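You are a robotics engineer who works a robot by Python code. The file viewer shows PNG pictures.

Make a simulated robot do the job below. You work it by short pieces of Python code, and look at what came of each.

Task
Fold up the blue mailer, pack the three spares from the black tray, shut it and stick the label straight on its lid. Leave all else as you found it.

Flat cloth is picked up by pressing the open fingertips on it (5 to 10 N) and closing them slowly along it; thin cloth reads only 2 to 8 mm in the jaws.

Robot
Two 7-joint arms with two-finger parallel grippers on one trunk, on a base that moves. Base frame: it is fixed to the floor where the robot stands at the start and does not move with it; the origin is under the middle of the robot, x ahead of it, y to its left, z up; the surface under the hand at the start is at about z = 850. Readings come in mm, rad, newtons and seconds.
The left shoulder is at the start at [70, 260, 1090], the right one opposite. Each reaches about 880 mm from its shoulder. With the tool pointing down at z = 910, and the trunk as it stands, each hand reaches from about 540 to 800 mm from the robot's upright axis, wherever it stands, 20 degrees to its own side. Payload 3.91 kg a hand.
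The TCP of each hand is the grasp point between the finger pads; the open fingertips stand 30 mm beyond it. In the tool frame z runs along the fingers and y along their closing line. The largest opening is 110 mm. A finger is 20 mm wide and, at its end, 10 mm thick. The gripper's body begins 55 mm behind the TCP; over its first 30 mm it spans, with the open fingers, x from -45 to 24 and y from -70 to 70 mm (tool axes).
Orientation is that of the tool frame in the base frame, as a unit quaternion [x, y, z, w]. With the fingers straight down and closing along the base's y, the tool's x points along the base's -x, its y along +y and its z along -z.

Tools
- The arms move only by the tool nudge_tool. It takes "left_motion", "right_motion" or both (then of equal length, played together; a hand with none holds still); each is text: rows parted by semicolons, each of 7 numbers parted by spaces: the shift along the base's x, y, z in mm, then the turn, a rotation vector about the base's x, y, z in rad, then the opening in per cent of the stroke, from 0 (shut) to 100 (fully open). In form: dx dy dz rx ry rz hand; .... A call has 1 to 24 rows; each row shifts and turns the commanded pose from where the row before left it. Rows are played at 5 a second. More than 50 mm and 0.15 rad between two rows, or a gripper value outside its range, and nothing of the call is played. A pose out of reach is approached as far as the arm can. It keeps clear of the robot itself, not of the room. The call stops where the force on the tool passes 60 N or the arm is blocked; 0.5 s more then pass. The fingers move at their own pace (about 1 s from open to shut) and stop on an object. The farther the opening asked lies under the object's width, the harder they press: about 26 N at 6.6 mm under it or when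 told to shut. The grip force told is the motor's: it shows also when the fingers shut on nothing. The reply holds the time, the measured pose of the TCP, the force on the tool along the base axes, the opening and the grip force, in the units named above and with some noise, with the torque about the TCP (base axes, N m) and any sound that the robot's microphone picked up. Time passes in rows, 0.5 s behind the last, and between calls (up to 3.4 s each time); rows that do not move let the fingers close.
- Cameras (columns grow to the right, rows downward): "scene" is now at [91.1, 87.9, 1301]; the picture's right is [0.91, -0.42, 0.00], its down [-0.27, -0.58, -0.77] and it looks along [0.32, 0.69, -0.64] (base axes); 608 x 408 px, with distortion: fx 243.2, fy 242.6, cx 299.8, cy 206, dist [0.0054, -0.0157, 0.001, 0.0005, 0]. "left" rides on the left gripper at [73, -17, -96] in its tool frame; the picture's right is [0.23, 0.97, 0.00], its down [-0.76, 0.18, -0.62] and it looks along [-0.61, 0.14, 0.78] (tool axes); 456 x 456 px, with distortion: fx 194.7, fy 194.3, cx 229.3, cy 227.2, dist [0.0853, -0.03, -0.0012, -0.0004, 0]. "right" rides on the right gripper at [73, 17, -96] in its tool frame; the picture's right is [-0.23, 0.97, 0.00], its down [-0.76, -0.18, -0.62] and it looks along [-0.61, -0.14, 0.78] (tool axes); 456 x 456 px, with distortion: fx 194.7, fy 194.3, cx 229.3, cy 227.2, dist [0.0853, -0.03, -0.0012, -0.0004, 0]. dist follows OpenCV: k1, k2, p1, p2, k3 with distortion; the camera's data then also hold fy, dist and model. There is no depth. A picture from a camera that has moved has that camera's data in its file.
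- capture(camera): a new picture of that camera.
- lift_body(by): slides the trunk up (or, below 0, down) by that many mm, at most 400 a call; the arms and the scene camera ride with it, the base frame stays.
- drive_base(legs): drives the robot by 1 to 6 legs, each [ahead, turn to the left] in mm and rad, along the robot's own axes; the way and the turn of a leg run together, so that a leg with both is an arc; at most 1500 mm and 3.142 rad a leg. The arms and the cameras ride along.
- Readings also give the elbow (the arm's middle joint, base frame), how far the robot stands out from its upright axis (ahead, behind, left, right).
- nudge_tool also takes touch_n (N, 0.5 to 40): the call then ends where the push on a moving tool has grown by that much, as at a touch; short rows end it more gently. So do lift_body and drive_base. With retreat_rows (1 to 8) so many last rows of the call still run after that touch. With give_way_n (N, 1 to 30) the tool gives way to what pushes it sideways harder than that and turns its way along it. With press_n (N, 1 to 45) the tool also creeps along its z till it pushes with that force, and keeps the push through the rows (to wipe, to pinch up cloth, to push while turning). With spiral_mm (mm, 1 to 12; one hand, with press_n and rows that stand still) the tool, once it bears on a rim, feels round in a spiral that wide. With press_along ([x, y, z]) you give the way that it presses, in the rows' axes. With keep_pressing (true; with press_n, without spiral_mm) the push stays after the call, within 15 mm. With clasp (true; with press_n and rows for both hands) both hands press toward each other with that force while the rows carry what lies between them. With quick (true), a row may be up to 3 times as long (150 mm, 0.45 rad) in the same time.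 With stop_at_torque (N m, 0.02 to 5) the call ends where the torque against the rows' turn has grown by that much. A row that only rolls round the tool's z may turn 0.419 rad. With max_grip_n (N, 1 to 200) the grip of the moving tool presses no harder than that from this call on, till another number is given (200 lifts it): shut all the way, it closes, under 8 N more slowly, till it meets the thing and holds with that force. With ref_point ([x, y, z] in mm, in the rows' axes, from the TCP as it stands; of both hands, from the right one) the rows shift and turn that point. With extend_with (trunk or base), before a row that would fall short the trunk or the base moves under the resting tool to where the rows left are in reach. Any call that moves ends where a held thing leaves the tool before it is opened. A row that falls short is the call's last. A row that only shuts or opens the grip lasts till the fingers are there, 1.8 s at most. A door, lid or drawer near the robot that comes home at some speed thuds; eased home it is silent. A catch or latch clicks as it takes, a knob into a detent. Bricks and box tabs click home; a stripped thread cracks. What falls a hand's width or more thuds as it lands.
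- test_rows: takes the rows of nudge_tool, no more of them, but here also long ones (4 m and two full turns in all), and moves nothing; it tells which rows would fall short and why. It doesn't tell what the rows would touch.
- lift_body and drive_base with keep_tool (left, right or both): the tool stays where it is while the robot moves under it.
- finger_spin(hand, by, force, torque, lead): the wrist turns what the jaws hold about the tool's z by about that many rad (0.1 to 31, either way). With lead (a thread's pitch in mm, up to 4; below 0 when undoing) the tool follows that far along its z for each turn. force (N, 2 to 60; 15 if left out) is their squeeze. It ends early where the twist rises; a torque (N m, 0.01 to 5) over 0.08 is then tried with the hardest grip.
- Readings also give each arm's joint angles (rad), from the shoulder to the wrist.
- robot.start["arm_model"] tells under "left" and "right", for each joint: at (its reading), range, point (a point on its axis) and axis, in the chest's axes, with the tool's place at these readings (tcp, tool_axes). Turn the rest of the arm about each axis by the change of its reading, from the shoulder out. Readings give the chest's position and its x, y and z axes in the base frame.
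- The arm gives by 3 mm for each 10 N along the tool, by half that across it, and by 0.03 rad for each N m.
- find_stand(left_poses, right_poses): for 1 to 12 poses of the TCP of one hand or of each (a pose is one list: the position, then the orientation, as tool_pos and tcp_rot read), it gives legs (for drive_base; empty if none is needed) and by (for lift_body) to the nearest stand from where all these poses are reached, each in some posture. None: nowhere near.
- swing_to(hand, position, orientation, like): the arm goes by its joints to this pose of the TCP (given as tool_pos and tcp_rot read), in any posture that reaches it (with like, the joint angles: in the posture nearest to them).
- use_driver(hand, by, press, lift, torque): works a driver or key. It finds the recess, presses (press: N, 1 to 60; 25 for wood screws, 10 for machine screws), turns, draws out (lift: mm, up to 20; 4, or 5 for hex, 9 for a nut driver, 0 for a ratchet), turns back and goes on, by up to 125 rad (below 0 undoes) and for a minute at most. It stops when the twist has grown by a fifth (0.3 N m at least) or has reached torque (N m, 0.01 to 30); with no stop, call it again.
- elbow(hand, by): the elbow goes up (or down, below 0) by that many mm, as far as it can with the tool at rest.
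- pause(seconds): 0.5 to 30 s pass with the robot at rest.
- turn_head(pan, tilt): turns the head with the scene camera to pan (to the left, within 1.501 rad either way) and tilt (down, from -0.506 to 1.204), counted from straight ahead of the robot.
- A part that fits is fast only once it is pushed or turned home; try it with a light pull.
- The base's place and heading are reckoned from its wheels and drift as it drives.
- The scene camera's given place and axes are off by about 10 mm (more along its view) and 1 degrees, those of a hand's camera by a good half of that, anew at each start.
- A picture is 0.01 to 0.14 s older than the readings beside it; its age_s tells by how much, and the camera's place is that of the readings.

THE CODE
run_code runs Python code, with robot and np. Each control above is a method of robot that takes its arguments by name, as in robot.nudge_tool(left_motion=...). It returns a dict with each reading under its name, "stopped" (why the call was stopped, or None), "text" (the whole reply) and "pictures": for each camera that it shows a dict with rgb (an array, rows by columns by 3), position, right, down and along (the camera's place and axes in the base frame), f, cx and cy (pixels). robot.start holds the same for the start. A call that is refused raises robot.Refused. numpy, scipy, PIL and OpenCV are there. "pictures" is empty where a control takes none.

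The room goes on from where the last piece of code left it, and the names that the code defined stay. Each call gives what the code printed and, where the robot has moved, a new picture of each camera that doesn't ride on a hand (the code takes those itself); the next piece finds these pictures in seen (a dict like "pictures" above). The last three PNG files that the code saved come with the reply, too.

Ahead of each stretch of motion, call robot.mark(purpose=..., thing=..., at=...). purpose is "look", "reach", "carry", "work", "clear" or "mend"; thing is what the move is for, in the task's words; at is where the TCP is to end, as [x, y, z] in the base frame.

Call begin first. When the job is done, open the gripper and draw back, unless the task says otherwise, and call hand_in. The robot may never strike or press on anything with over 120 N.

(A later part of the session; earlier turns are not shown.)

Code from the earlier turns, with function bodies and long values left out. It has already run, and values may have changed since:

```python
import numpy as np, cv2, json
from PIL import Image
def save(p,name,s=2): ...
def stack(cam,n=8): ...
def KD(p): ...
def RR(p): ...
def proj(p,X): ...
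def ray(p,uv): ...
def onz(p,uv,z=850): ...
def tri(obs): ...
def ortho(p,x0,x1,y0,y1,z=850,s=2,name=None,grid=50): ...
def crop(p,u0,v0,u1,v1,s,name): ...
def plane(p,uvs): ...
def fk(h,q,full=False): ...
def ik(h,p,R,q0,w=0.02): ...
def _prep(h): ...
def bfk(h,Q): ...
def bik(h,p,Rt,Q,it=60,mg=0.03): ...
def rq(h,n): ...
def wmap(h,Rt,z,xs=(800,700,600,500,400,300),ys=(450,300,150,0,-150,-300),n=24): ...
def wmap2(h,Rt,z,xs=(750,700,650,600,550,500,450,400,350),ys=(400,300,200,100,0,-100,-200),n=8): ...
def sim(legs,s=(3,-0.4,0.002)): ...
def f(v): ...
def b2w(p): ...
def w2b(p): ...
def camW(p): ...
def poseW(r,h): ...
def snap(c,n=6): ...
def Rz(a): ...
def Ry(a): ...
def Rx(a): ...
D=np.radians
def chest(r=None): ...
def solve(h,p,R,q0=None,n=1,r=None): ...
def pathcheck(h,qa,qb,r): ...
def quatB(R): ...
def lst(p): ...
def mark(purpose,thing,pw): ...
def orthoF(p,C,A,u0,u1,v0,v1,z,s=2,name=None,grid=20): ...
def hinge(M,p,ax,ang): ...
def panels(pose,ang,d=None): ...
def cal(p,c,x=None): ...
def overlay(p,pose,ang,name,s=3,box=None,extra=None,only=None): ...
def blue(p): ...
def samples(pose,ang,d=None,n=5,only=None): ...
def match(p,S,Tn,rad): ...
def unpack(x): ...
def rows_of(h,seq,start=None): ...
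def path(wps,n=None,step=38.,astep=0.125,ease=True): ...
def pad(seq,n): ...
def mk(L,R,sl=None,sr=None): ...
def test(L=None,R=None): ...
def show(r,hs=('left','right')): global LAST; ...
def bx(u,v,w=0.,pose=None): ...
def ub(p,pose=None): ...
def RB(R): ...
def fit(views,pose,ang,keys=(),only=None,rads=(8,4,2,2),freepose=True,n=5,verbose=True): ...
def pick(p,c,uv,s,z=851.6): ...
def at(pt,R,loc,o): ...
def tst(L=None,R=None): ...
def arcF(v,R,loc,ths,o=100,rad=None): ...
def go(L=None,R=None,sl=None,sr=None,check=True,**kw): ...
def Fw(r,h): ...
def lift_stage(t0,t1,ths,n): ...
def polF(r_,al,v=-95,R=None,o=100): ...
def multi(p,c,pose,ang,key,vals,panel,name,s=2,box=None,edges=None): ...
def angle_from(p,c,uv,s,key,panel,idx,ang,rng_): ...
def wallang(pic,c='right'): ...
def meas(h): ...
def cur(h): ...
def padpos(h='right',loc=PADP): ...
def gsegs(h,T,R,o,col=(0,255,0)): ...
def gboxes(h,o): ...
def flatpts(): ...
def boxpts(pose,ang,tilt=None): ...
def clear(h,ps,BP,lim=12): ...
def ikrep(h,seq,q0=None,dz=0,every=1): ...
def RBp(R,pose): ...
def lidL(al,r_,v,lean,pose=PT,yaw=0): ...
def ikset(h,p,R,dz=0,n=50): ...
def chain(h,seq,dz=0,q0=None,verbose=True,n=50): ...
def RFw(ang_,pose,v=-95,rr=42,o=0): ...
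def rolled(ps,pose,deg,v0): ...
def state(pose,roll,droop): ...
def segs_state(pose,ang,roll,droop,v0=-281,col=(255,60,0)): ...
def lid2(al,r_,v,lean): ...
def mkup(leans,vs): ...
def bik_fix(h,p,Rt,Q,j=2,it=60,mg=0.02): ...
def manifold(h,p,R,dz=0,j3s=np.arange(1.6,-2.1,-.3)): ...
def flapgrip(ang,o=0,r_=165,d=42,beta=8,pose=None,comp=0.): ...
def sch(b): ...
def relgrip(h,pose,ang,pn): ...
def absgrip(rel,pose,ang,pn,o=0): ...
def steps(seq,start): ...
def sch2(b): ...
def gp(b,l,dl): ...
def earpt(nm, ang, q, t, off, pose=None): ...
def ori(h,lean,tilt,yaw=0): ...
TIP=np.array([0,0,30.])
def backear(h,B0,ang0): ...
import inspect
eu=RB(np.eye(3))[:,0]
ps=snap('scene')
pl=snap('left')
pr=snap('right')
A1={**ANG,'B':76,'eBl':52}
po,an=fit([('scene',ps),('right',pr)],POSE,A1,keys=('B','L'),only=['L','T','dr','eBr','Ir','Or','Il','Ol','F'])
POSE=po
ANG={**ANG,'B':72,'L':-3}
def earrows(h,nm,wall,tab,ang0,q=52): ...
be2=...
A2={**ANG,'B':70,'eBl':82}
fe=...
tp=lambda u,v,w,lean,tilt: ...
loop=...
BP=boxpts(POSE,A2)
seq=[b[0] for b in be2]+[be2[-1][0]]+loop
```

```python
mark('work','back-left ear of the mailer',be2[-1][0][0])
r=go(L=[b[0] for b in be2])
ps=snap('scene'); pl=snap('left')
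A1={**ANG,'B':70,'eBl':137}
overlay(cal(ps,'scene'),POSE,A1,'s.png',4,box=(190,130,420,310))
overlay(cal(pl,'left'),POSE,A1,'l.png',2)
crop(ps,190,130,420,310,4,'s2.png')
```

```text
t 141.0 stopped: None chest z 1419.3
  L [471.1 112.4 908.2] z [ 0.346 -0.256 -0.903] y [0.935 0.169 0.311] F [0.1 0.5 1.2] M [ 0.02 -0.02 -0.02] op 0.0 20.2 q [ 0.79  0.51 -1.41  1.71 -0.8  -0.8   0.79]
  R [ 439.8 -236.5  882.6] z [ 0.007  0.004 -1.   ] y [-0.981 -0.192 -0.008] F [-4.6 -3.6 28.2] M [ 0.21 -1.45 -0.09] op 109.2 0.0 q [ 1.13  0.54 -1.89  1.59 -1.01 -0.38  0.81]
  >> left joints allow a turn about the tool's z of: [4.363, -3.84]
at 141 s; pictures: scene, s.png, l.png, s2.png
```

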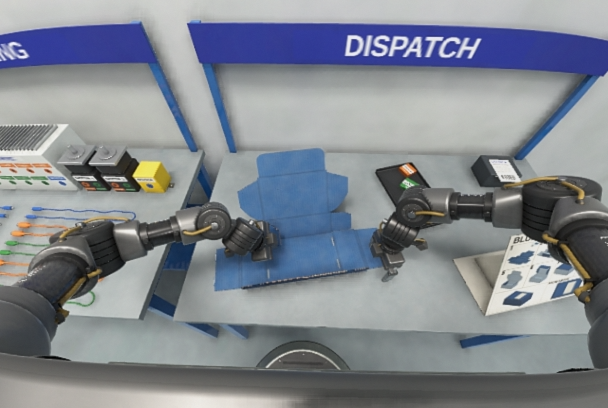

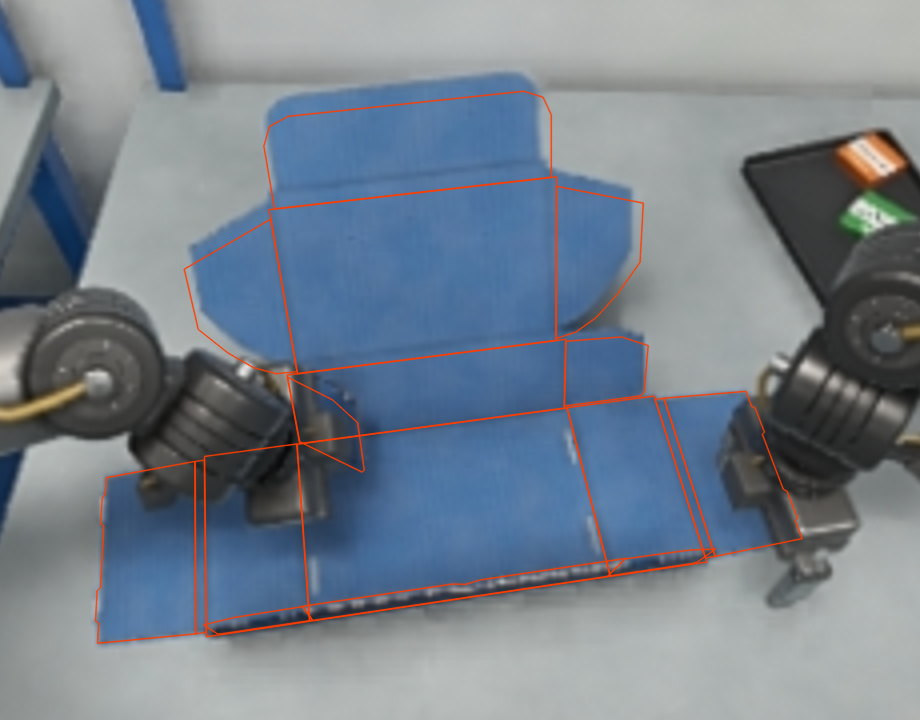

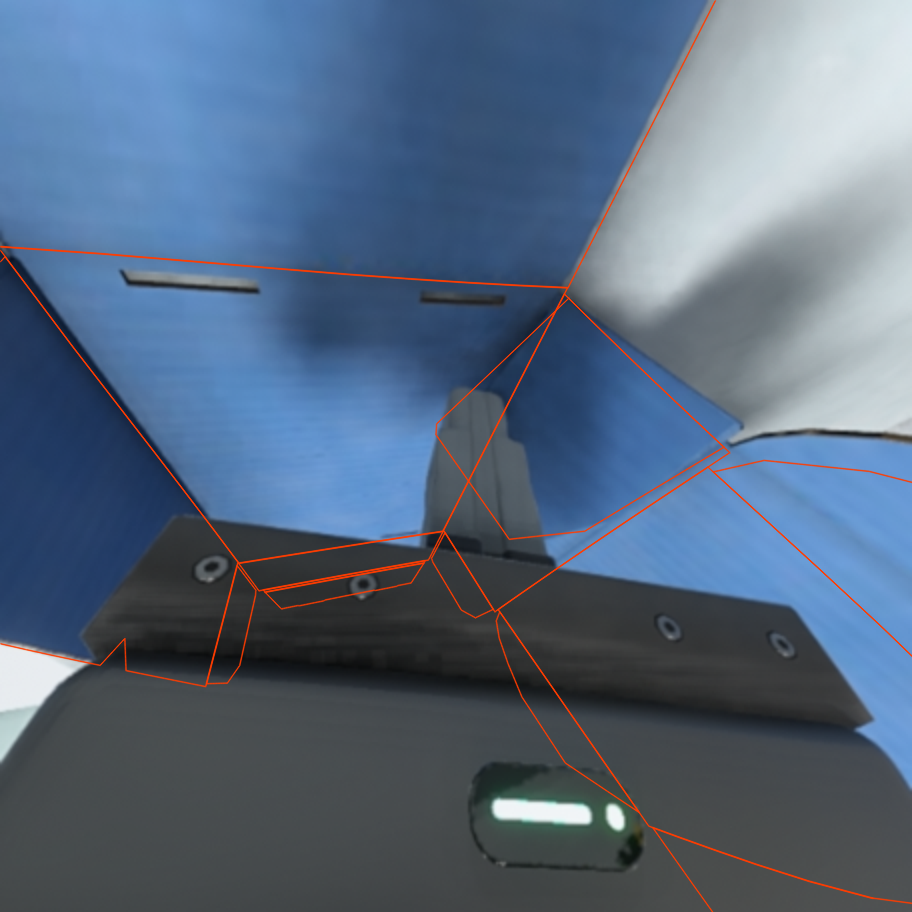

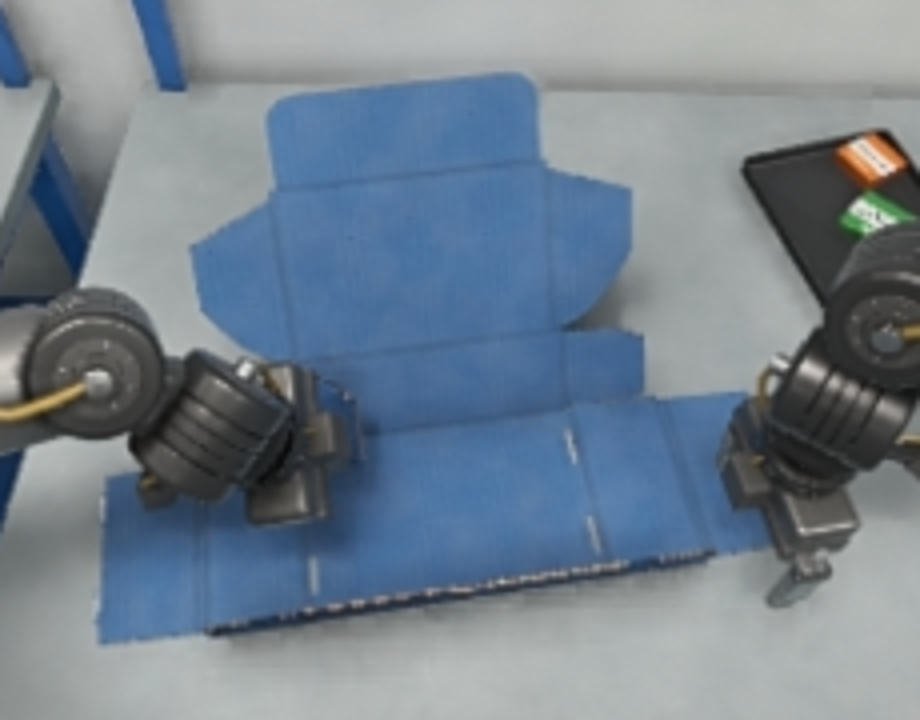

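```python
A1={**ANG,'B':61,'eBl':132}
po,an=fit([('scene',ps),('left',pl)],POSE,A1,keys=('B','L','dl'),only=['L','T','dr','dl','eBr','Ir','Or','Il','Ol','F'],freepose=False)
multi(pl,'left',POSE,an,'eBl',[120,128,136,144],['eBl'],'l.png',4,box=(190,130,400,300))
multi(ps,'scene',POSE,an,'eBl',[120,128,136,144],['eBl'],'s.png',10,box=(250,205,320,265))
im=pl['rgb'][130:300,190:400].astype(float); im=np.clip((im/255)**0.6*255*1.2,0,255).astype(np.uint8); Image.fromarray(im).resize((840,680),Image.BICUBIC).save('l2.png')
```

```text
fit [83, 2] rms 0.39 [453.6  13.8 851.5] yaw 10.14 {'B': 59.5, 'L': -2.3, 'dl': 20.5}
at 141 s; pictures: l.png, s.png, l2.png
```

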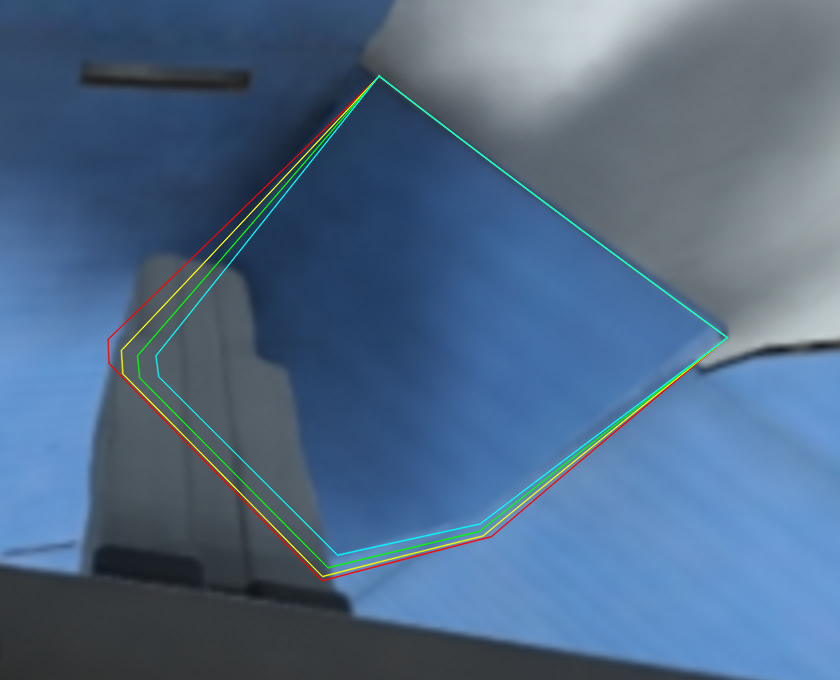

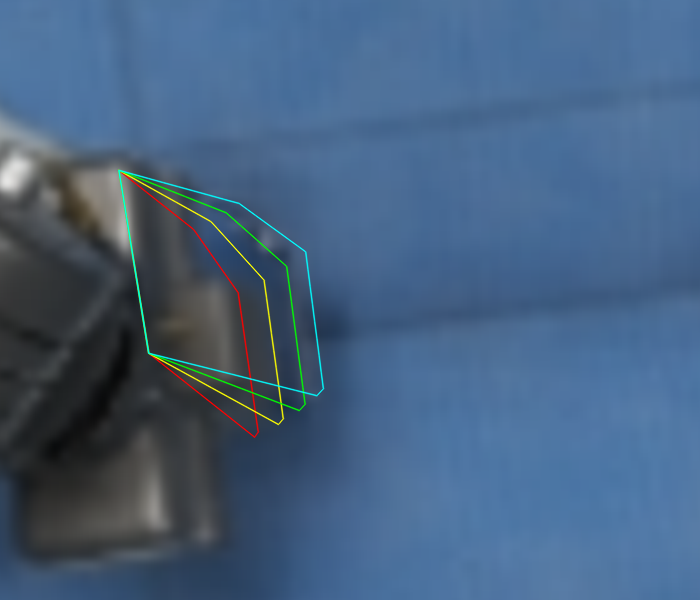

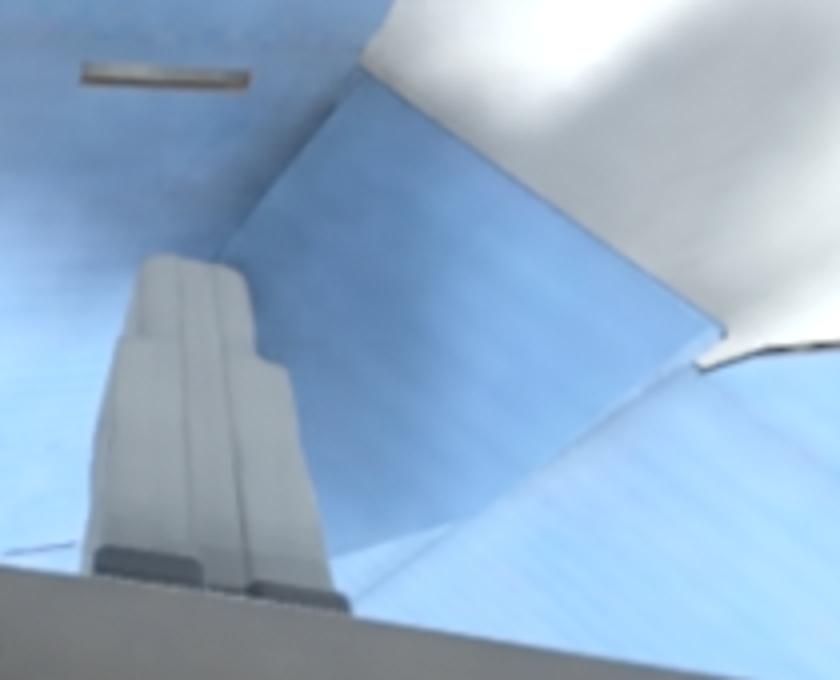

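```python
A2={**ANG,'B':62,'L':-2.3,'dl':18,'eBl':82}
loop=path([cur('left'),tp(5,92,28,18,14),tp(-22,135,26,20,12),tp(-42,200,24,24,12),tp(-80,217,22,26,12),tp(-106,200,21,26,12),fe[0][0]],n=12)
mark('reach','front-left ear of the mailer',fe[0][0][0])
r=go(L=loop)
ps=snap('scene'); pl=snap('left')
po,an=fit([('scene',ps),('left',pl)],POSE,A2,keys=('B','L','dl','F'),only=['L','T','dr','dl','eBr','Ir','Or','Il','Ol','F','eFl','eFr'])
overlay(cal(pl,'left'),po,an,'l.png',2)
overlay(cal(ps,'scene'),po,an,'s.png',4,box=(190,130,420,310))
```

```text
t 144.4 stopped: None chest z 1420.1
  L [314.5 172.9 895.8] z [ 0.261 -0.391 -0.883] y [0.962 0.175 0.207] F [-0.5  0.1  0.2] M [ 0.01  0.01 -0.01] op 0.0 20.4 q [ 0.49  0.84 -1.44  2.06 -0.44 -0.77  0.55]
  R [ 439.9 -236.4  882.6] z [ 0.007  0.004 -1.   ] y [-0.981 -0.192 -0.008] F [-5.2 -3.1 28. ] M [ 0.23 -1.47 -0.09] op 109.2 0.1 q [ 1.13  0.54 -1.89  1.59 -1.01 -0.38  0.81]
  >> left joints allow a turn about the tool's z of: [3.665, -2.618]
fit [87, 0] rms 0.42 [454.   13.7 851.5] yaw 10.12 {'B': 60.0, 'L': -3.0, 'dl': 20.1, 'F': 80.7}
at 144 s; pictures: scene, l.png, s.png
```

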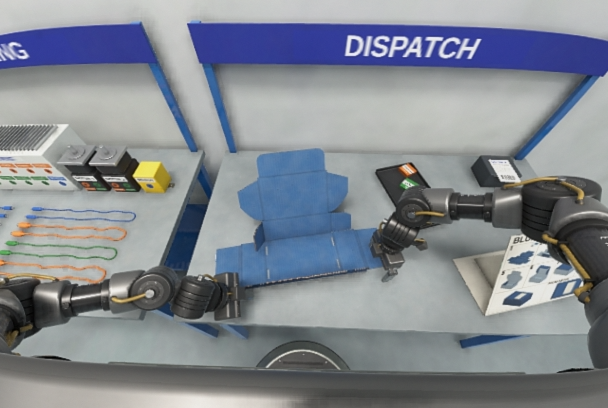

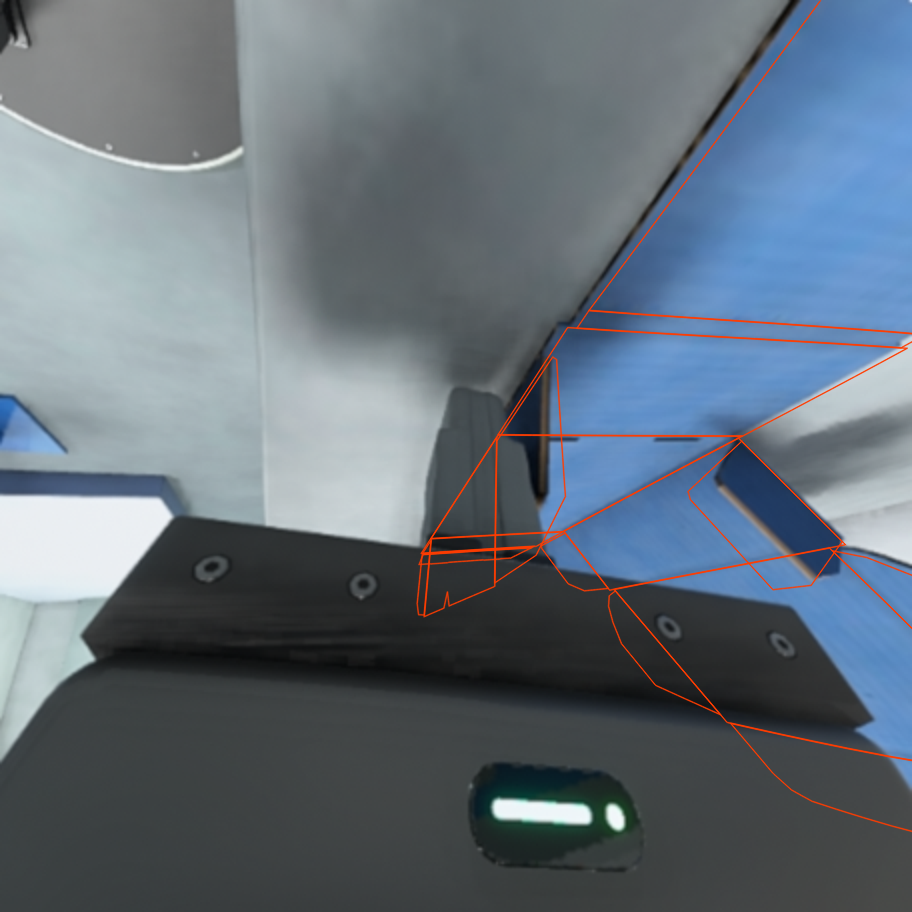

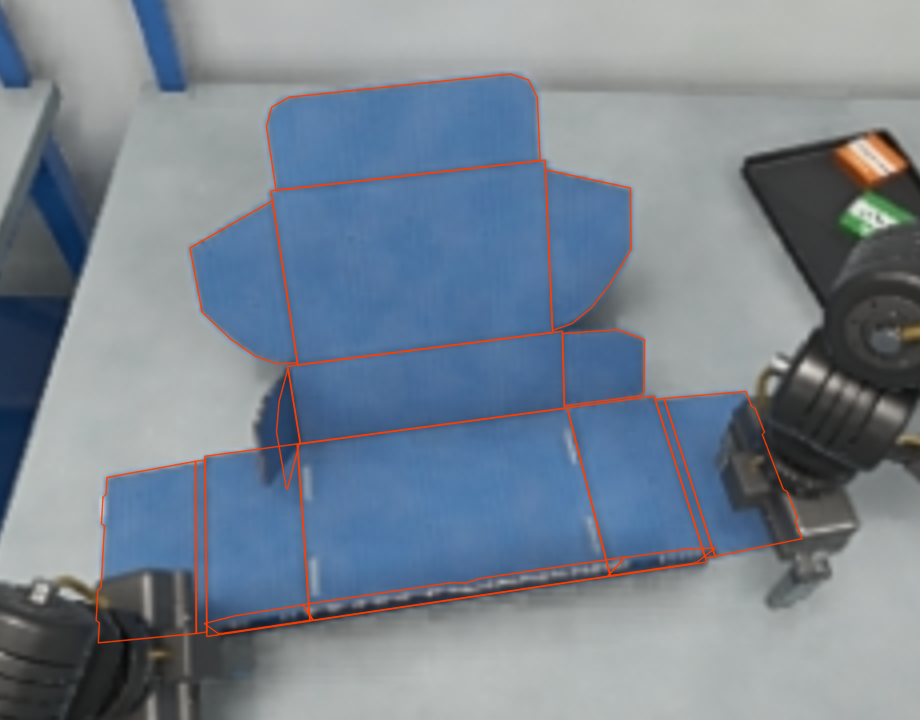

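```python
multi(pl,'left',po,an,'eBl',[58,64,70,76],['eBl'],'l.png',6,box=(320,190,450,310))
multi(ps,'scene',po,an,'eBl',[58,64,70,76],['eBl'],'s.png',12,box=(240,210,290,265))
overlay(cal(pl,'left'),po,an,'l2.png',5,box=(200,100,380,290),only=['base','Ol','Sl','Il','eFl','F'])
```

```text
at 144 s; pictures: l.png, s.png, l2.png
```

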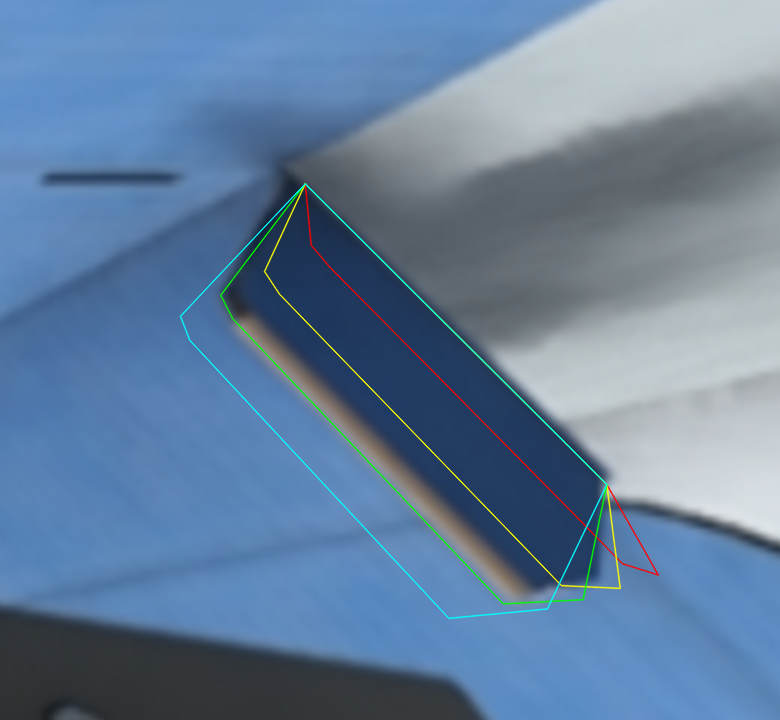

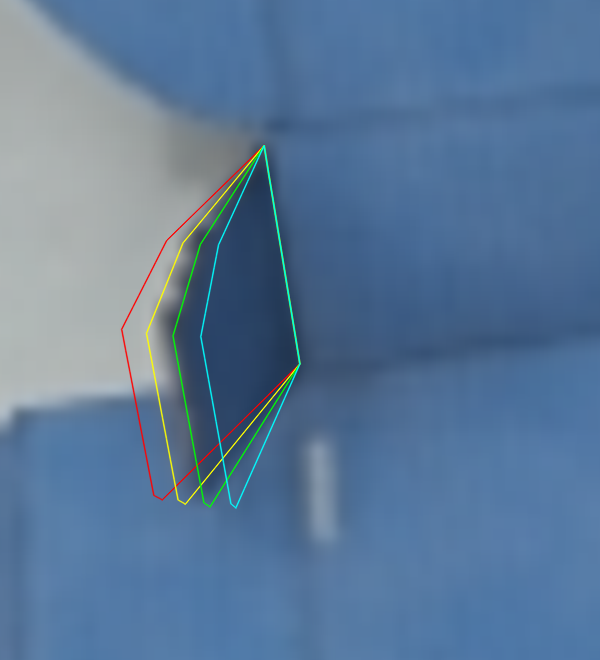

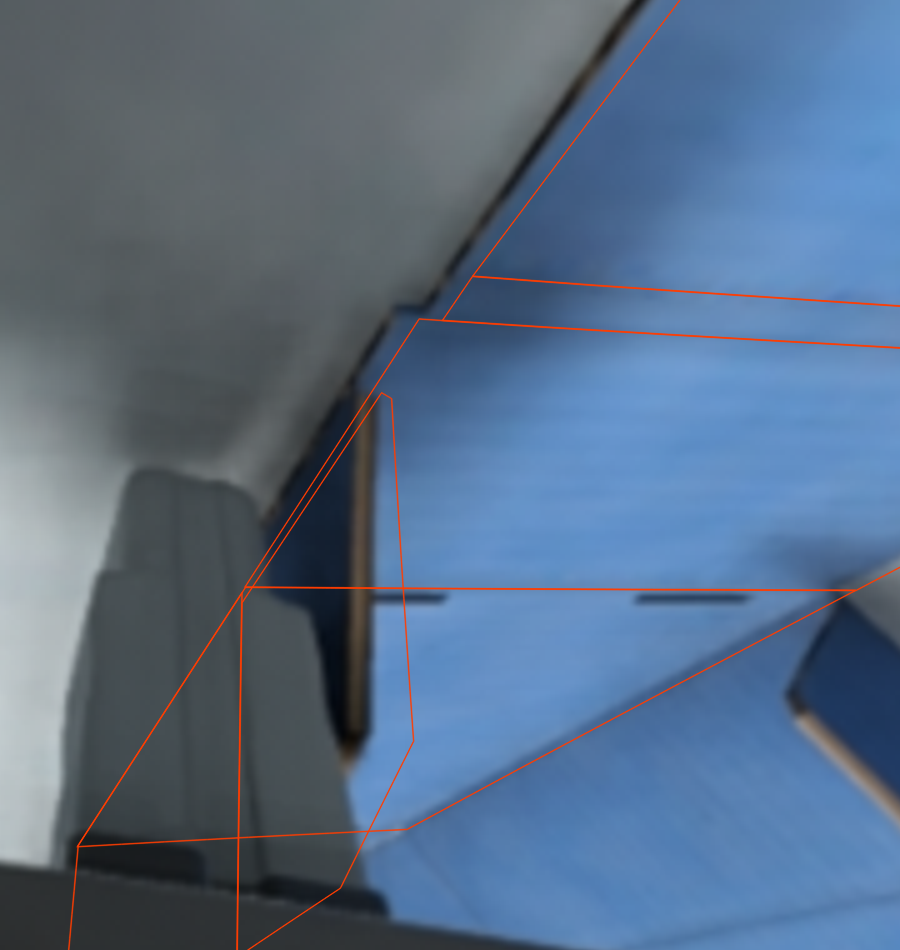

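```python
plc=cal(pl,'left')
def px(x,y,s,o): return np.array([(x+.5)/s-.5+o[0],(y+.5)/s-.5+o[1]])
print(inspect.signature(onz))
for nm,(x,y) in {'Ol corner':(396,309),'slot front end':(446,598),'slot back a':(637,598),'slot back b':(750,598),'base BL':(835,592)}.items():
    print(nm,ub(onz(plc,px(x,y,5,(200,100)),852.8)).round(1))
multi(pl,'left',POSE+np.r_[-3*eu[:2],0,0],an,'F',[76,80,84],['eFl'],'l.png',7,box=(230,150,330,290))
```

```text
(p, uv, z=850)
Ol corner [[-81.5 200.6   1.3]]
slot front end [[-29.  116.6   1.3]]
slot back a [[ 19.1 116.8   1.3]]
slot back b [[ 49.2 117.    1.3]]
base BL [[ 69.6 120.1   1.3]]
at 144 s; pictures: l.png
```

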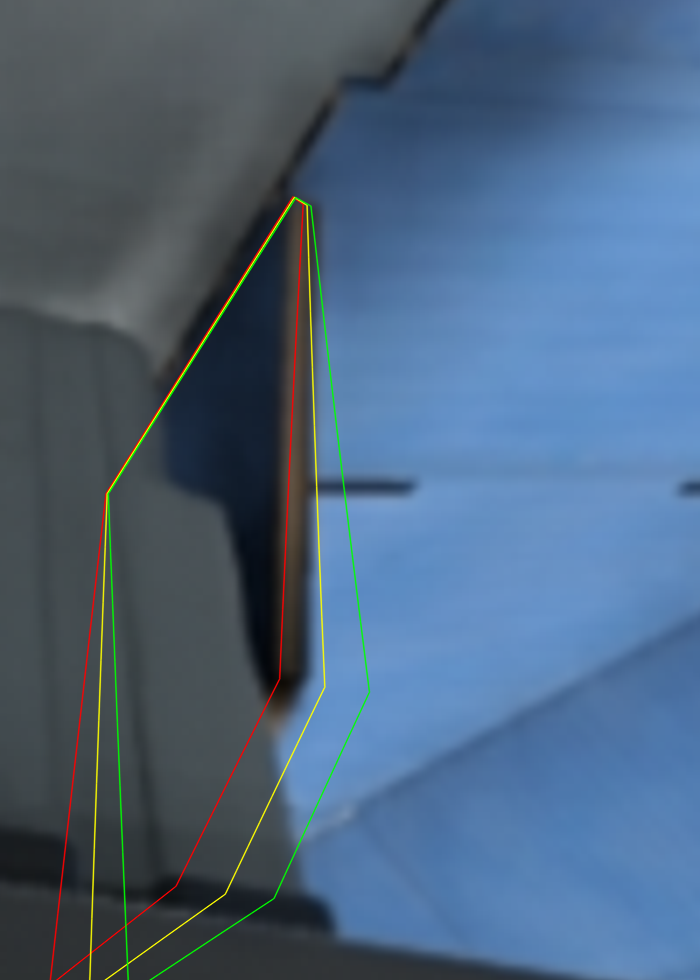

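```python
P2=POSE+np.r_[(Rz(POSE[3])@np.array([-3.5,2.5,0]))[:2],0,0]
def vfold(h,ph,F,lean,tilt,uo,pose,q=50,w=17,extra=0.):
    # inner finger touches the front ear at q, outer finger's pad at u=uo (tip level); uo None = shut
    s=1 if h=='left' else -1; nm='eF'+h[0]
    a={**A2,'F':F,nm:ph}; M=panels(pose,a)[nm][0]; n=-M[:3,2]
    R=ori(h,lean,tilt); k=np.sign(R[:,1]@eu)
    t=(w-q*np.sin(D(ph))*np.cos(D(F)))/np.sin(D(F))
    c=earpt(nm,a,q,t,0,pose)
    cor=np.array([[x,y,z] for x in(-10,10) for y in(-5,5) for z in(0,-30)])@R.T
    c=c+n*(-(cor@n).min()-extra)      # centre of inner fingertip
    gap=0 if uo is None else max(0,(ub(c-5*k*R[:,1],pose)[0]-uo)/abs(R[:,1]@eu))
    return (c-R@np.array([0,k*(gap/2+5),30]),R,gap/1.1),a
tab=[(0,78,26,12,None,-2),(8,80,26,12,None,0),(22,82,26,12,None,0),(38,83,26,12,-92,0),(54,83,25,12,-94,0),(70,83,23,12,-94,0),(85,82,21,12,-94,0),(98,80,18,12,-92,0),(110,79,16,12,-89,0),(120,80,15,10,-85,0),(129,83,14,7,-82,0),(136,86,14,4,-80,0),(139,87,14,3,-79.3,0.5)]
fv=[vfold('left',ph,F,le,ti,uo,P2,extra=ex) for ph,F,le,ti,uo,ex in tab]
for p,a in fv: print(ub(p[0]+30*p[1][:,2],P2).round(0),round(p[2]),a['F'],a['eFl'],clear('left',p,boxpts(P2,a)))
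```

```text
[-94. 166.  14.] 0 78 0 table 9(tip-) fing+/eFl:-2 tip+/eFl:2 tip+/Ol:12
[-85. 167.  15.] 0 80 8 table 10(tip-) fing+/eFl:-1 tip+/eFl:0 tip-/eFl:10 tip+/Ol:10 tip-/Ol:11
[-74. 166.  15.] 0 82 22 table 10(tip-) tip+/eFl:0 fing+/eFl:3 tip-/Ol:8 tip+/Ol:9 tip-/eFl:9
[-77. 162.  12.] 29 83 38 table 4(tip-) tip+/eFl:0 fing+/eFl:6 tip+/Ol:10
[-72. 155.  10.] 41 83 54 table 1(tip-) tip+/eFl:1 fing+/eFl:8 tip+/Ol:10
[-67. 145.  10.] 50 83 70 table -0(tip-) tip+/eFl:1 fing+/eFl:9 tip+/Ol:10
[-64. 132.  10.] 55 82 85 table -1(tip-) tip+/eFl:0 fing+/eFl:9 tip+/Ol:11
[-62. 121.  10.] 55 80 98 table 0(tip-) tip+/eFl:1 fing+/eFl:7 tip+/Ol:12
[-61. 111.  11.] 52 79 110 table 2(tip-) tip+/eFl:1 fing+/eFl:6 tip-/F:10 tip-/eFl:10 fing-/F:10 fing-/eFl:10 tip-/Ol:10
[-60. 102.  13.] 46 80 120 table 6(tip-) tip+/eFl:0 fing-/F:5 fing-/eFl:5 tip-/F:5 tip-/eFl:5 fing+/eFl:6 tip-/base:8
[-60.  94.  15.] 41 83 129 table 10(tip-) tip+/eFl:1 fing-/F:2 fing-/eFl:2 tip-/F:2 fing+/eFl:4 tip-/eFl:5 car/F:8
[-60.  89.  16.] 37 86 136 table 13(tip-) fing-/F:1 fing-/eFl:1 tip-/F:1 tip+/eFl:1 fing+/eFl:4 tip-/eFl:8 car/F:9
[-60.  86.  16.] 34 87 139 table 14(tip-) fing-/F:0 tip+/eFl:0 tip-/F:0 fing-/eFl:2 fing+/eFl:3 car/F:9 tip-/eFl:9
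at 144 s; pictures: none, as the robot has not moved
```

```python
tab=[(0,78,26,12,None,-3,21),(8,80,26,12,None,0,21),(22,82,26,11,None,0,22),(38,83,26,10,-92,0,24),(54,84,25,9,-95,0,25),(70,84,23,9,-96,0,26),(85,82,21,9,-96,0,26),(98,80,18,9,-95,0,25),(110,79,16,9,-92,0,24),(120,80,15,8,-87,0,23),(129,83,14,6,-83,0,22),(136,86,14,4,-80.3,0,21),(139,87,14,3,-79.3,0.5,21)]
fv=[vfold('left',ph,F,le,ti,uo,P2,extra=ex,w=w) for ph,F,le,ti,uo,ex,w in tab]
for p,a in fv: print(ub(p[0]+30*p[1][:,2],P2).round(0),round(p[2]),a['F'],a['eFl'],clear('left',p,boxpts(P2,a),6))
seq=[f[0] for f in fv[:7]]
print(steps(seq,cur('left')))
mark('work','front-left ear of the mailer',fv[-1][0][0])
r=go(L=seq)
ps=snap('scene'); pl=snap('left')
overlay(cal(pl,'left'),P2,{**A2,'B':60,'eBl':68,'F':82,'eFl':85},'l.png',2)
overlay(cal(ps,'scene'),POSE,{**A2,'B':60,'eBl':68,'F':82,'eFl':85},'s.png',4,box=(190,130,420,310))
```

```text
[-95. 166.  18.] 0 78 0 table 13(tip-) fing+/eFl:-1 tip+/eFl:3
[-86. 167.  19.] 0 80 8 table 14(tip-) fing+/eFl:-1 tip+/eFl:0
[-74. 166.  20.] 0 82 22 table 15(tip-) tip+/eFl:0 fing+/eFl:2
[-77. 162.  19.] 28 83 38 table 12(tip-) tip+/eFl:0 fing+/eFl:5
[-73. 155.  20.] 41 84 54 table 12(tip-) tip+/eFl:1
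[-69. 145.  20.] 50 84 70 table 12(tip-) tip+/eFl:1
[-66. 132.  20.] 55 82 85 table 12(tip-) tip+/eFl:1
[-65. 121.  20.] 56 80 98 table 12(tip-) tip+/eFl:0
[-63. 111.  19.] 53 79 110 table 12(tip-) tip+/eFl:1
[-61. 102.  20.] 47 80 120 table 14(tip-) tip+/eFl:0 fing-/F:4 fing-/eFl:4 tip-/F:5 tip-/eFl:5 fing+/eFl:6
[-60.  94.  20.] 41 83 129 table 16(tip-) tip+/eFl:1 fing-/F:2 fing-/eFl:2 tip-/F:2 fing+/eFl:4 tip-/eFl:5
[-60.  89.  20.] 37 86 136 table 17(tip-) fing-/F:1 tip-/F:1 fing-/eFl:1 tip+/eFl:1 fing+/eFl:4
[-60.  86.  20.] 34 87 139 table 18(tip-) fing-/F:-0 tip-/F:-0 tip+/eFl:0 fing-/eFl:2 fing+/eFl:3
(np.float64(13.838194585634422), 0.0349065850398866)
t 147.0 stopped: None chest z 1420.1
  L [353.1 143.6 898.9] z [ 0.211 -0.331 -0.92 ] y [0.971 0.177 0.159] F [-0.2  1.1 -0.7] M [0.04 0.05 0.04] op 60.3 0.1 q [ 0.64  0.68 -1.43  1.97 -0.78 -0.79  0.86]
  R [ 440.5 -235.7  882.5] z [ 0.006  0.005 -1.   ] y [-0.982 -0.189 -0.007] F [-3.2 -2.4 27.9] M [ 0.25 -1.48 -0.21] op 109.1 0.1 q [ 1.13  0.54 -1.89  1.58 -1.01 -0.38  0.81]
  >> left joints allow a turn about the tool's z of: [4.189, -2.269]
at 147 s; pictures: scene, l.png, s.png
```

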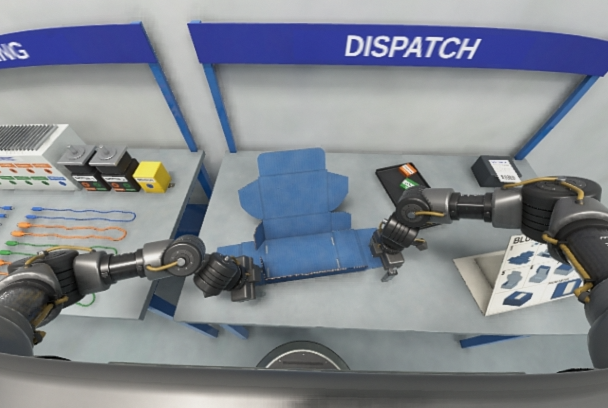

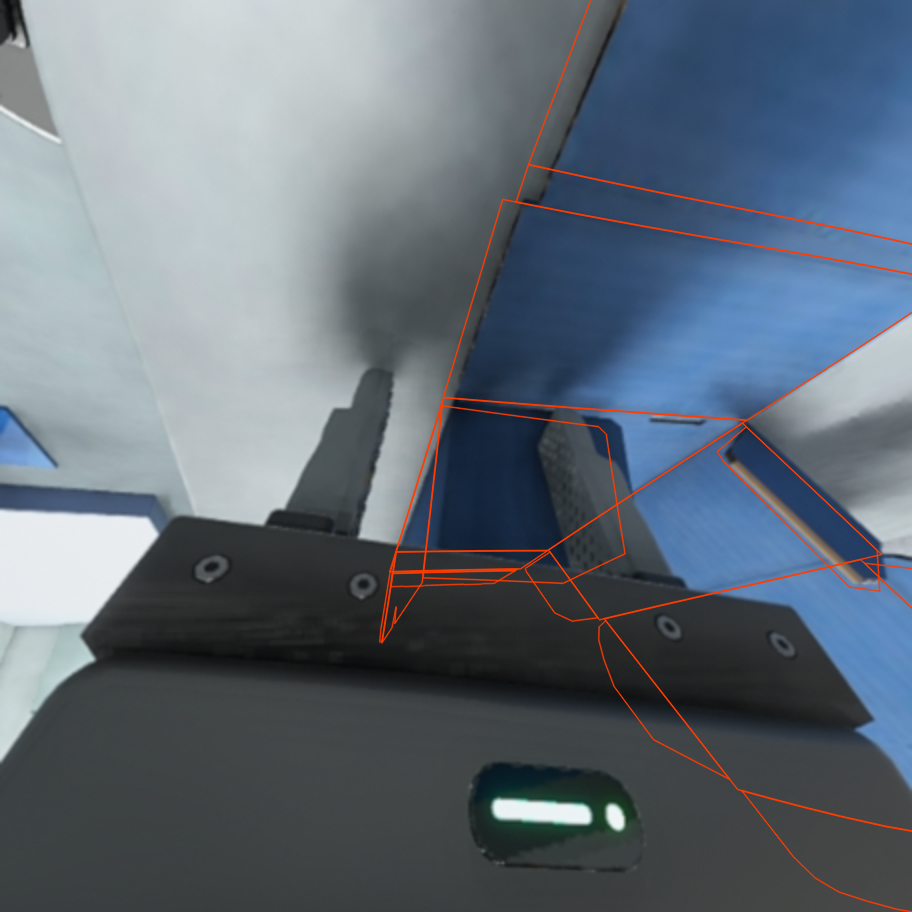

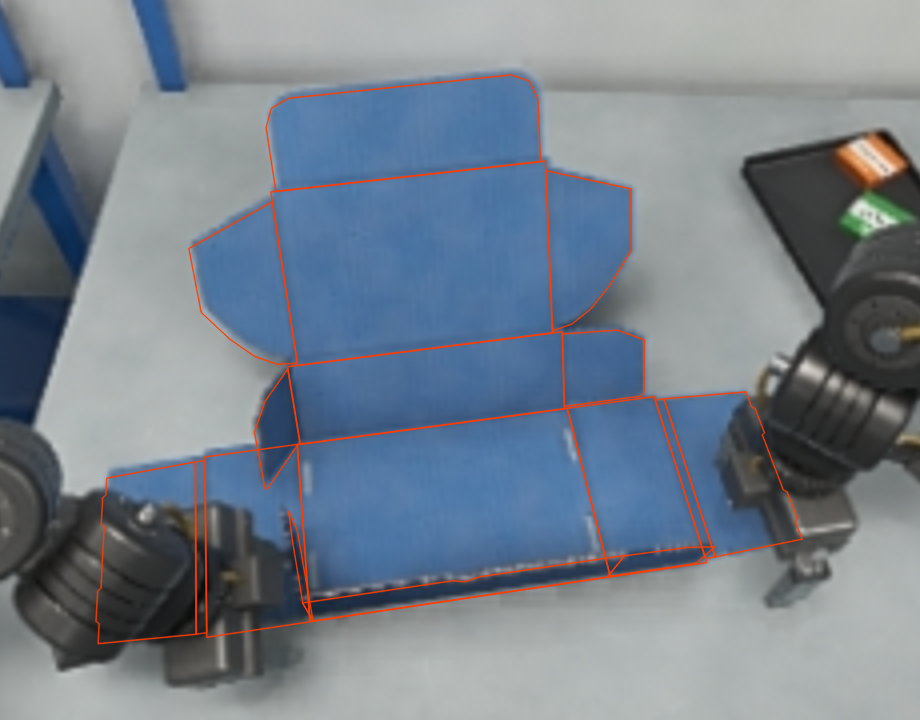

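```python
A3={**A2,'B':60,'eBl':68,'F':85,'eFl':85}
pr=snap('right')
po,an=fit([('scene',ps),('right',pr)],POSE,A3,keys=('B','L','F'),only=['L','T','dr','dl','eBr','Ir','Or','Il','Ol','F','eFr'])
POSE=po
plc=cal(pl,'left')
for nm,(x,y) in {'Ol corner':(524,201),'slot back a':(650,420),'slot back b':(705,422),'base BL':(745,423)}.items():
    print(nm,ub(onz(plc,px(x,y,2,(0,0)),852.8)).round(1))
overlay(plc,POSE,an,'l.png',4,box=(190,80,400,300),only=['base','Ol','Sl','Il','eFl','F'])
```

```text
fit [80, 18] rms 0.37 [457.1  14.3 851.5] yaw 9.51 {'B': 56.8, 'L': 1.6, 'F': 72.5}
Ol corner [[-81.2 200.9   1.3]]
slot back a [[ 17.2 118.    1.3]]
slot back b [[ 46.5 119.7   1.3]]
base BL [[ 68.1 121.4   1.3]]
at 147 s; pictures: l.png
```

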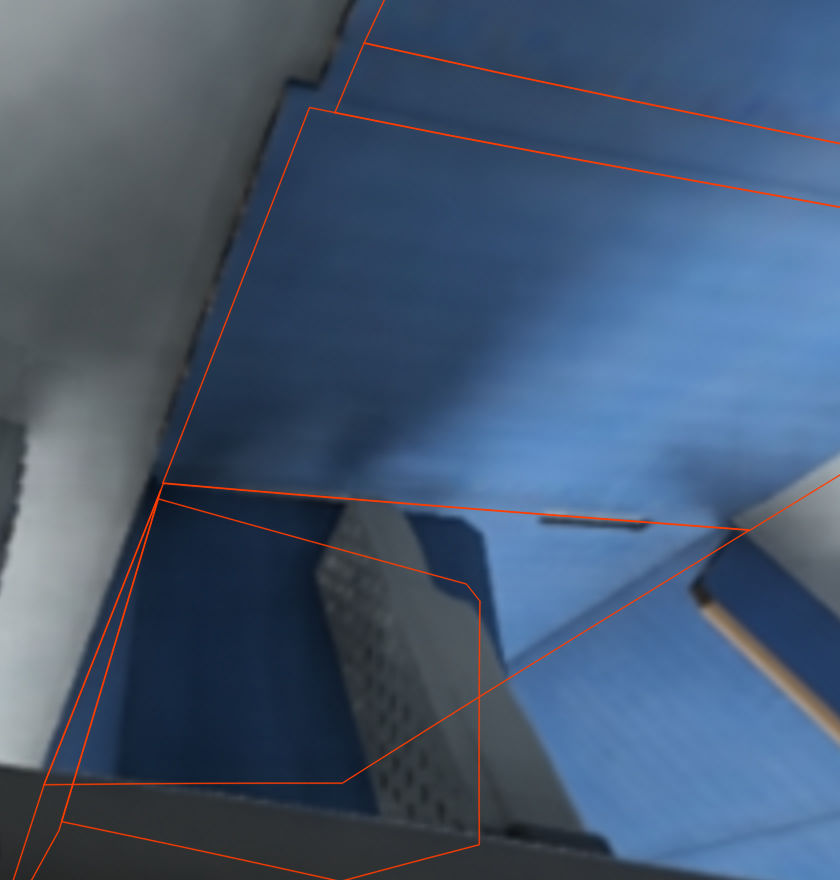

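```python
po,an=fit([('scene',ps),('right',pr)],np.array([455.5,14,851.5,D(9.7)]),A3,keys=('B','L'),only=['L','T','dr','dl','eBr','Ir','Or','Il','Ol'])
POSE=po
for nm,(x,y) in {'Ol corner':(524,201),'slot back a':(650,420),'slot back b':(705,422),'base BL':(745,423),'base FL':(457,399)}.items():
    print(nm,ub(onz(plc,px(x,y,2,(0,0)),852.8)).round(1),ub(onz(plc,px(x,y,2,(0,0)),849)).round(1))
multi(ps,'scene',POSE,an,'F',[82,86,90],['F'],'s.png',6,box=(250,240,390,300))
```

```text
fit [76, 18] rms 0.37 [457.1  14.3 851.5] yaw 9.51 {'B': 56.8, 'L': 1.6}
Ol corner [[-81.2 200.9   1.3]] [[-79.8 199.   -2.5]]
slot back a [[ 17.2 118.    1.3]] [[ 22.3 113.   -2.5]]
slot back b [[ 46.5 119.7   1.3]] [[ 52.7 114.8  -2.5]]
base BL [[ 68.1 121.4   1.3]] [[ 75.1 116.5  -2.5]]
base FL [[-79.5 121.9   1.3]] [[-78.1 117.   -2.5]]
at 147 s; pictures: s.png
```

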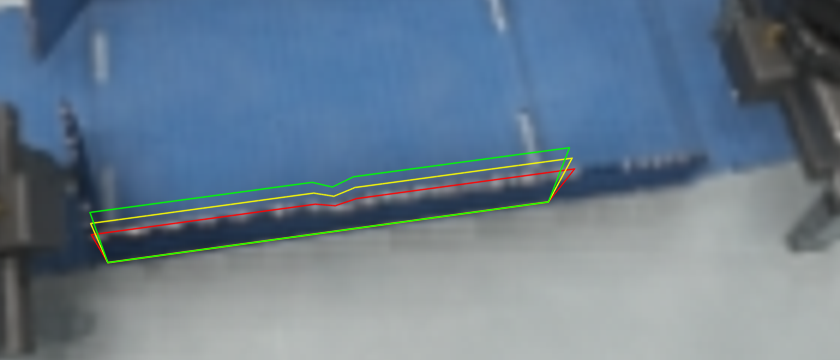

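```python
P2=POSE+np.r_[(Rz(POSE[3])@np.array([-2,0.5,0]))[:2],0,0]; eu=RB(np.eye(3))[:,0]
tab=[(98,82,18,9,-94,0,23),(110,80,16,9,-91,0,22),(120,81,15,8,-87,0,21),(129,83,14,6,-83,0,20),(136,86,14,4,-80.3,0,19),(139,87,14,3,-79.3,0.5,19),(139,87,14,3,-79.3,0.5,19)]
fv=[vfold('left',ph,F,le,ti,uo,P2,extra=ex,w=w) for ph,F,le,ti,uo,ex,w in tab]
r=go(L=[f[0] for f in fv])
ps=snap('scene'); pl=snap('left'); plc=cal(pl,'left')
P3=P2+np.r_[0,0,-3.5,0]
multi(pl,'left',P3,{**A3,'F':86},'eFl',[122,130,138,146],['eFl'],'l.png',5,box=(160,150,340,310))
multi(ps,'scene',POSE,A3,'F',[82,86,90],['F'],'s.png',6,box=(250,220,390,300))
save(pl,'l2.png')
```

```text
t 149.3 stopped: None chest z 1421.0
  L [379.4  94.9 898. ] z [ 0.082 -0.229 -0.97 ] y [0.985 0.165 0.045] F [-0.5  0.9 -0.4] M [0.01 0.01 0.02] op 40.7 0.3 q [ 0.79  0.44 -1.44  1.78 -1.16 -0.71  1.2 ]
  R [ 440.5 -235.8  882.4] z [ 0.006  0.005 -1.   ] y [-0.982 -0.189 -0.007] F [-3.5 -1.8 27.2] M [ 0.23 -1.5  -0.11] op 109.1 0.0 q [ 1.13  0.54 -1.89  1.59 -1.01 -0.38  0.81]
  >> left joints allow a turn about the tool's z of: [4.538, -1.92]
at 149 s; pictures: scene, l.png, s.png, l2.png
```

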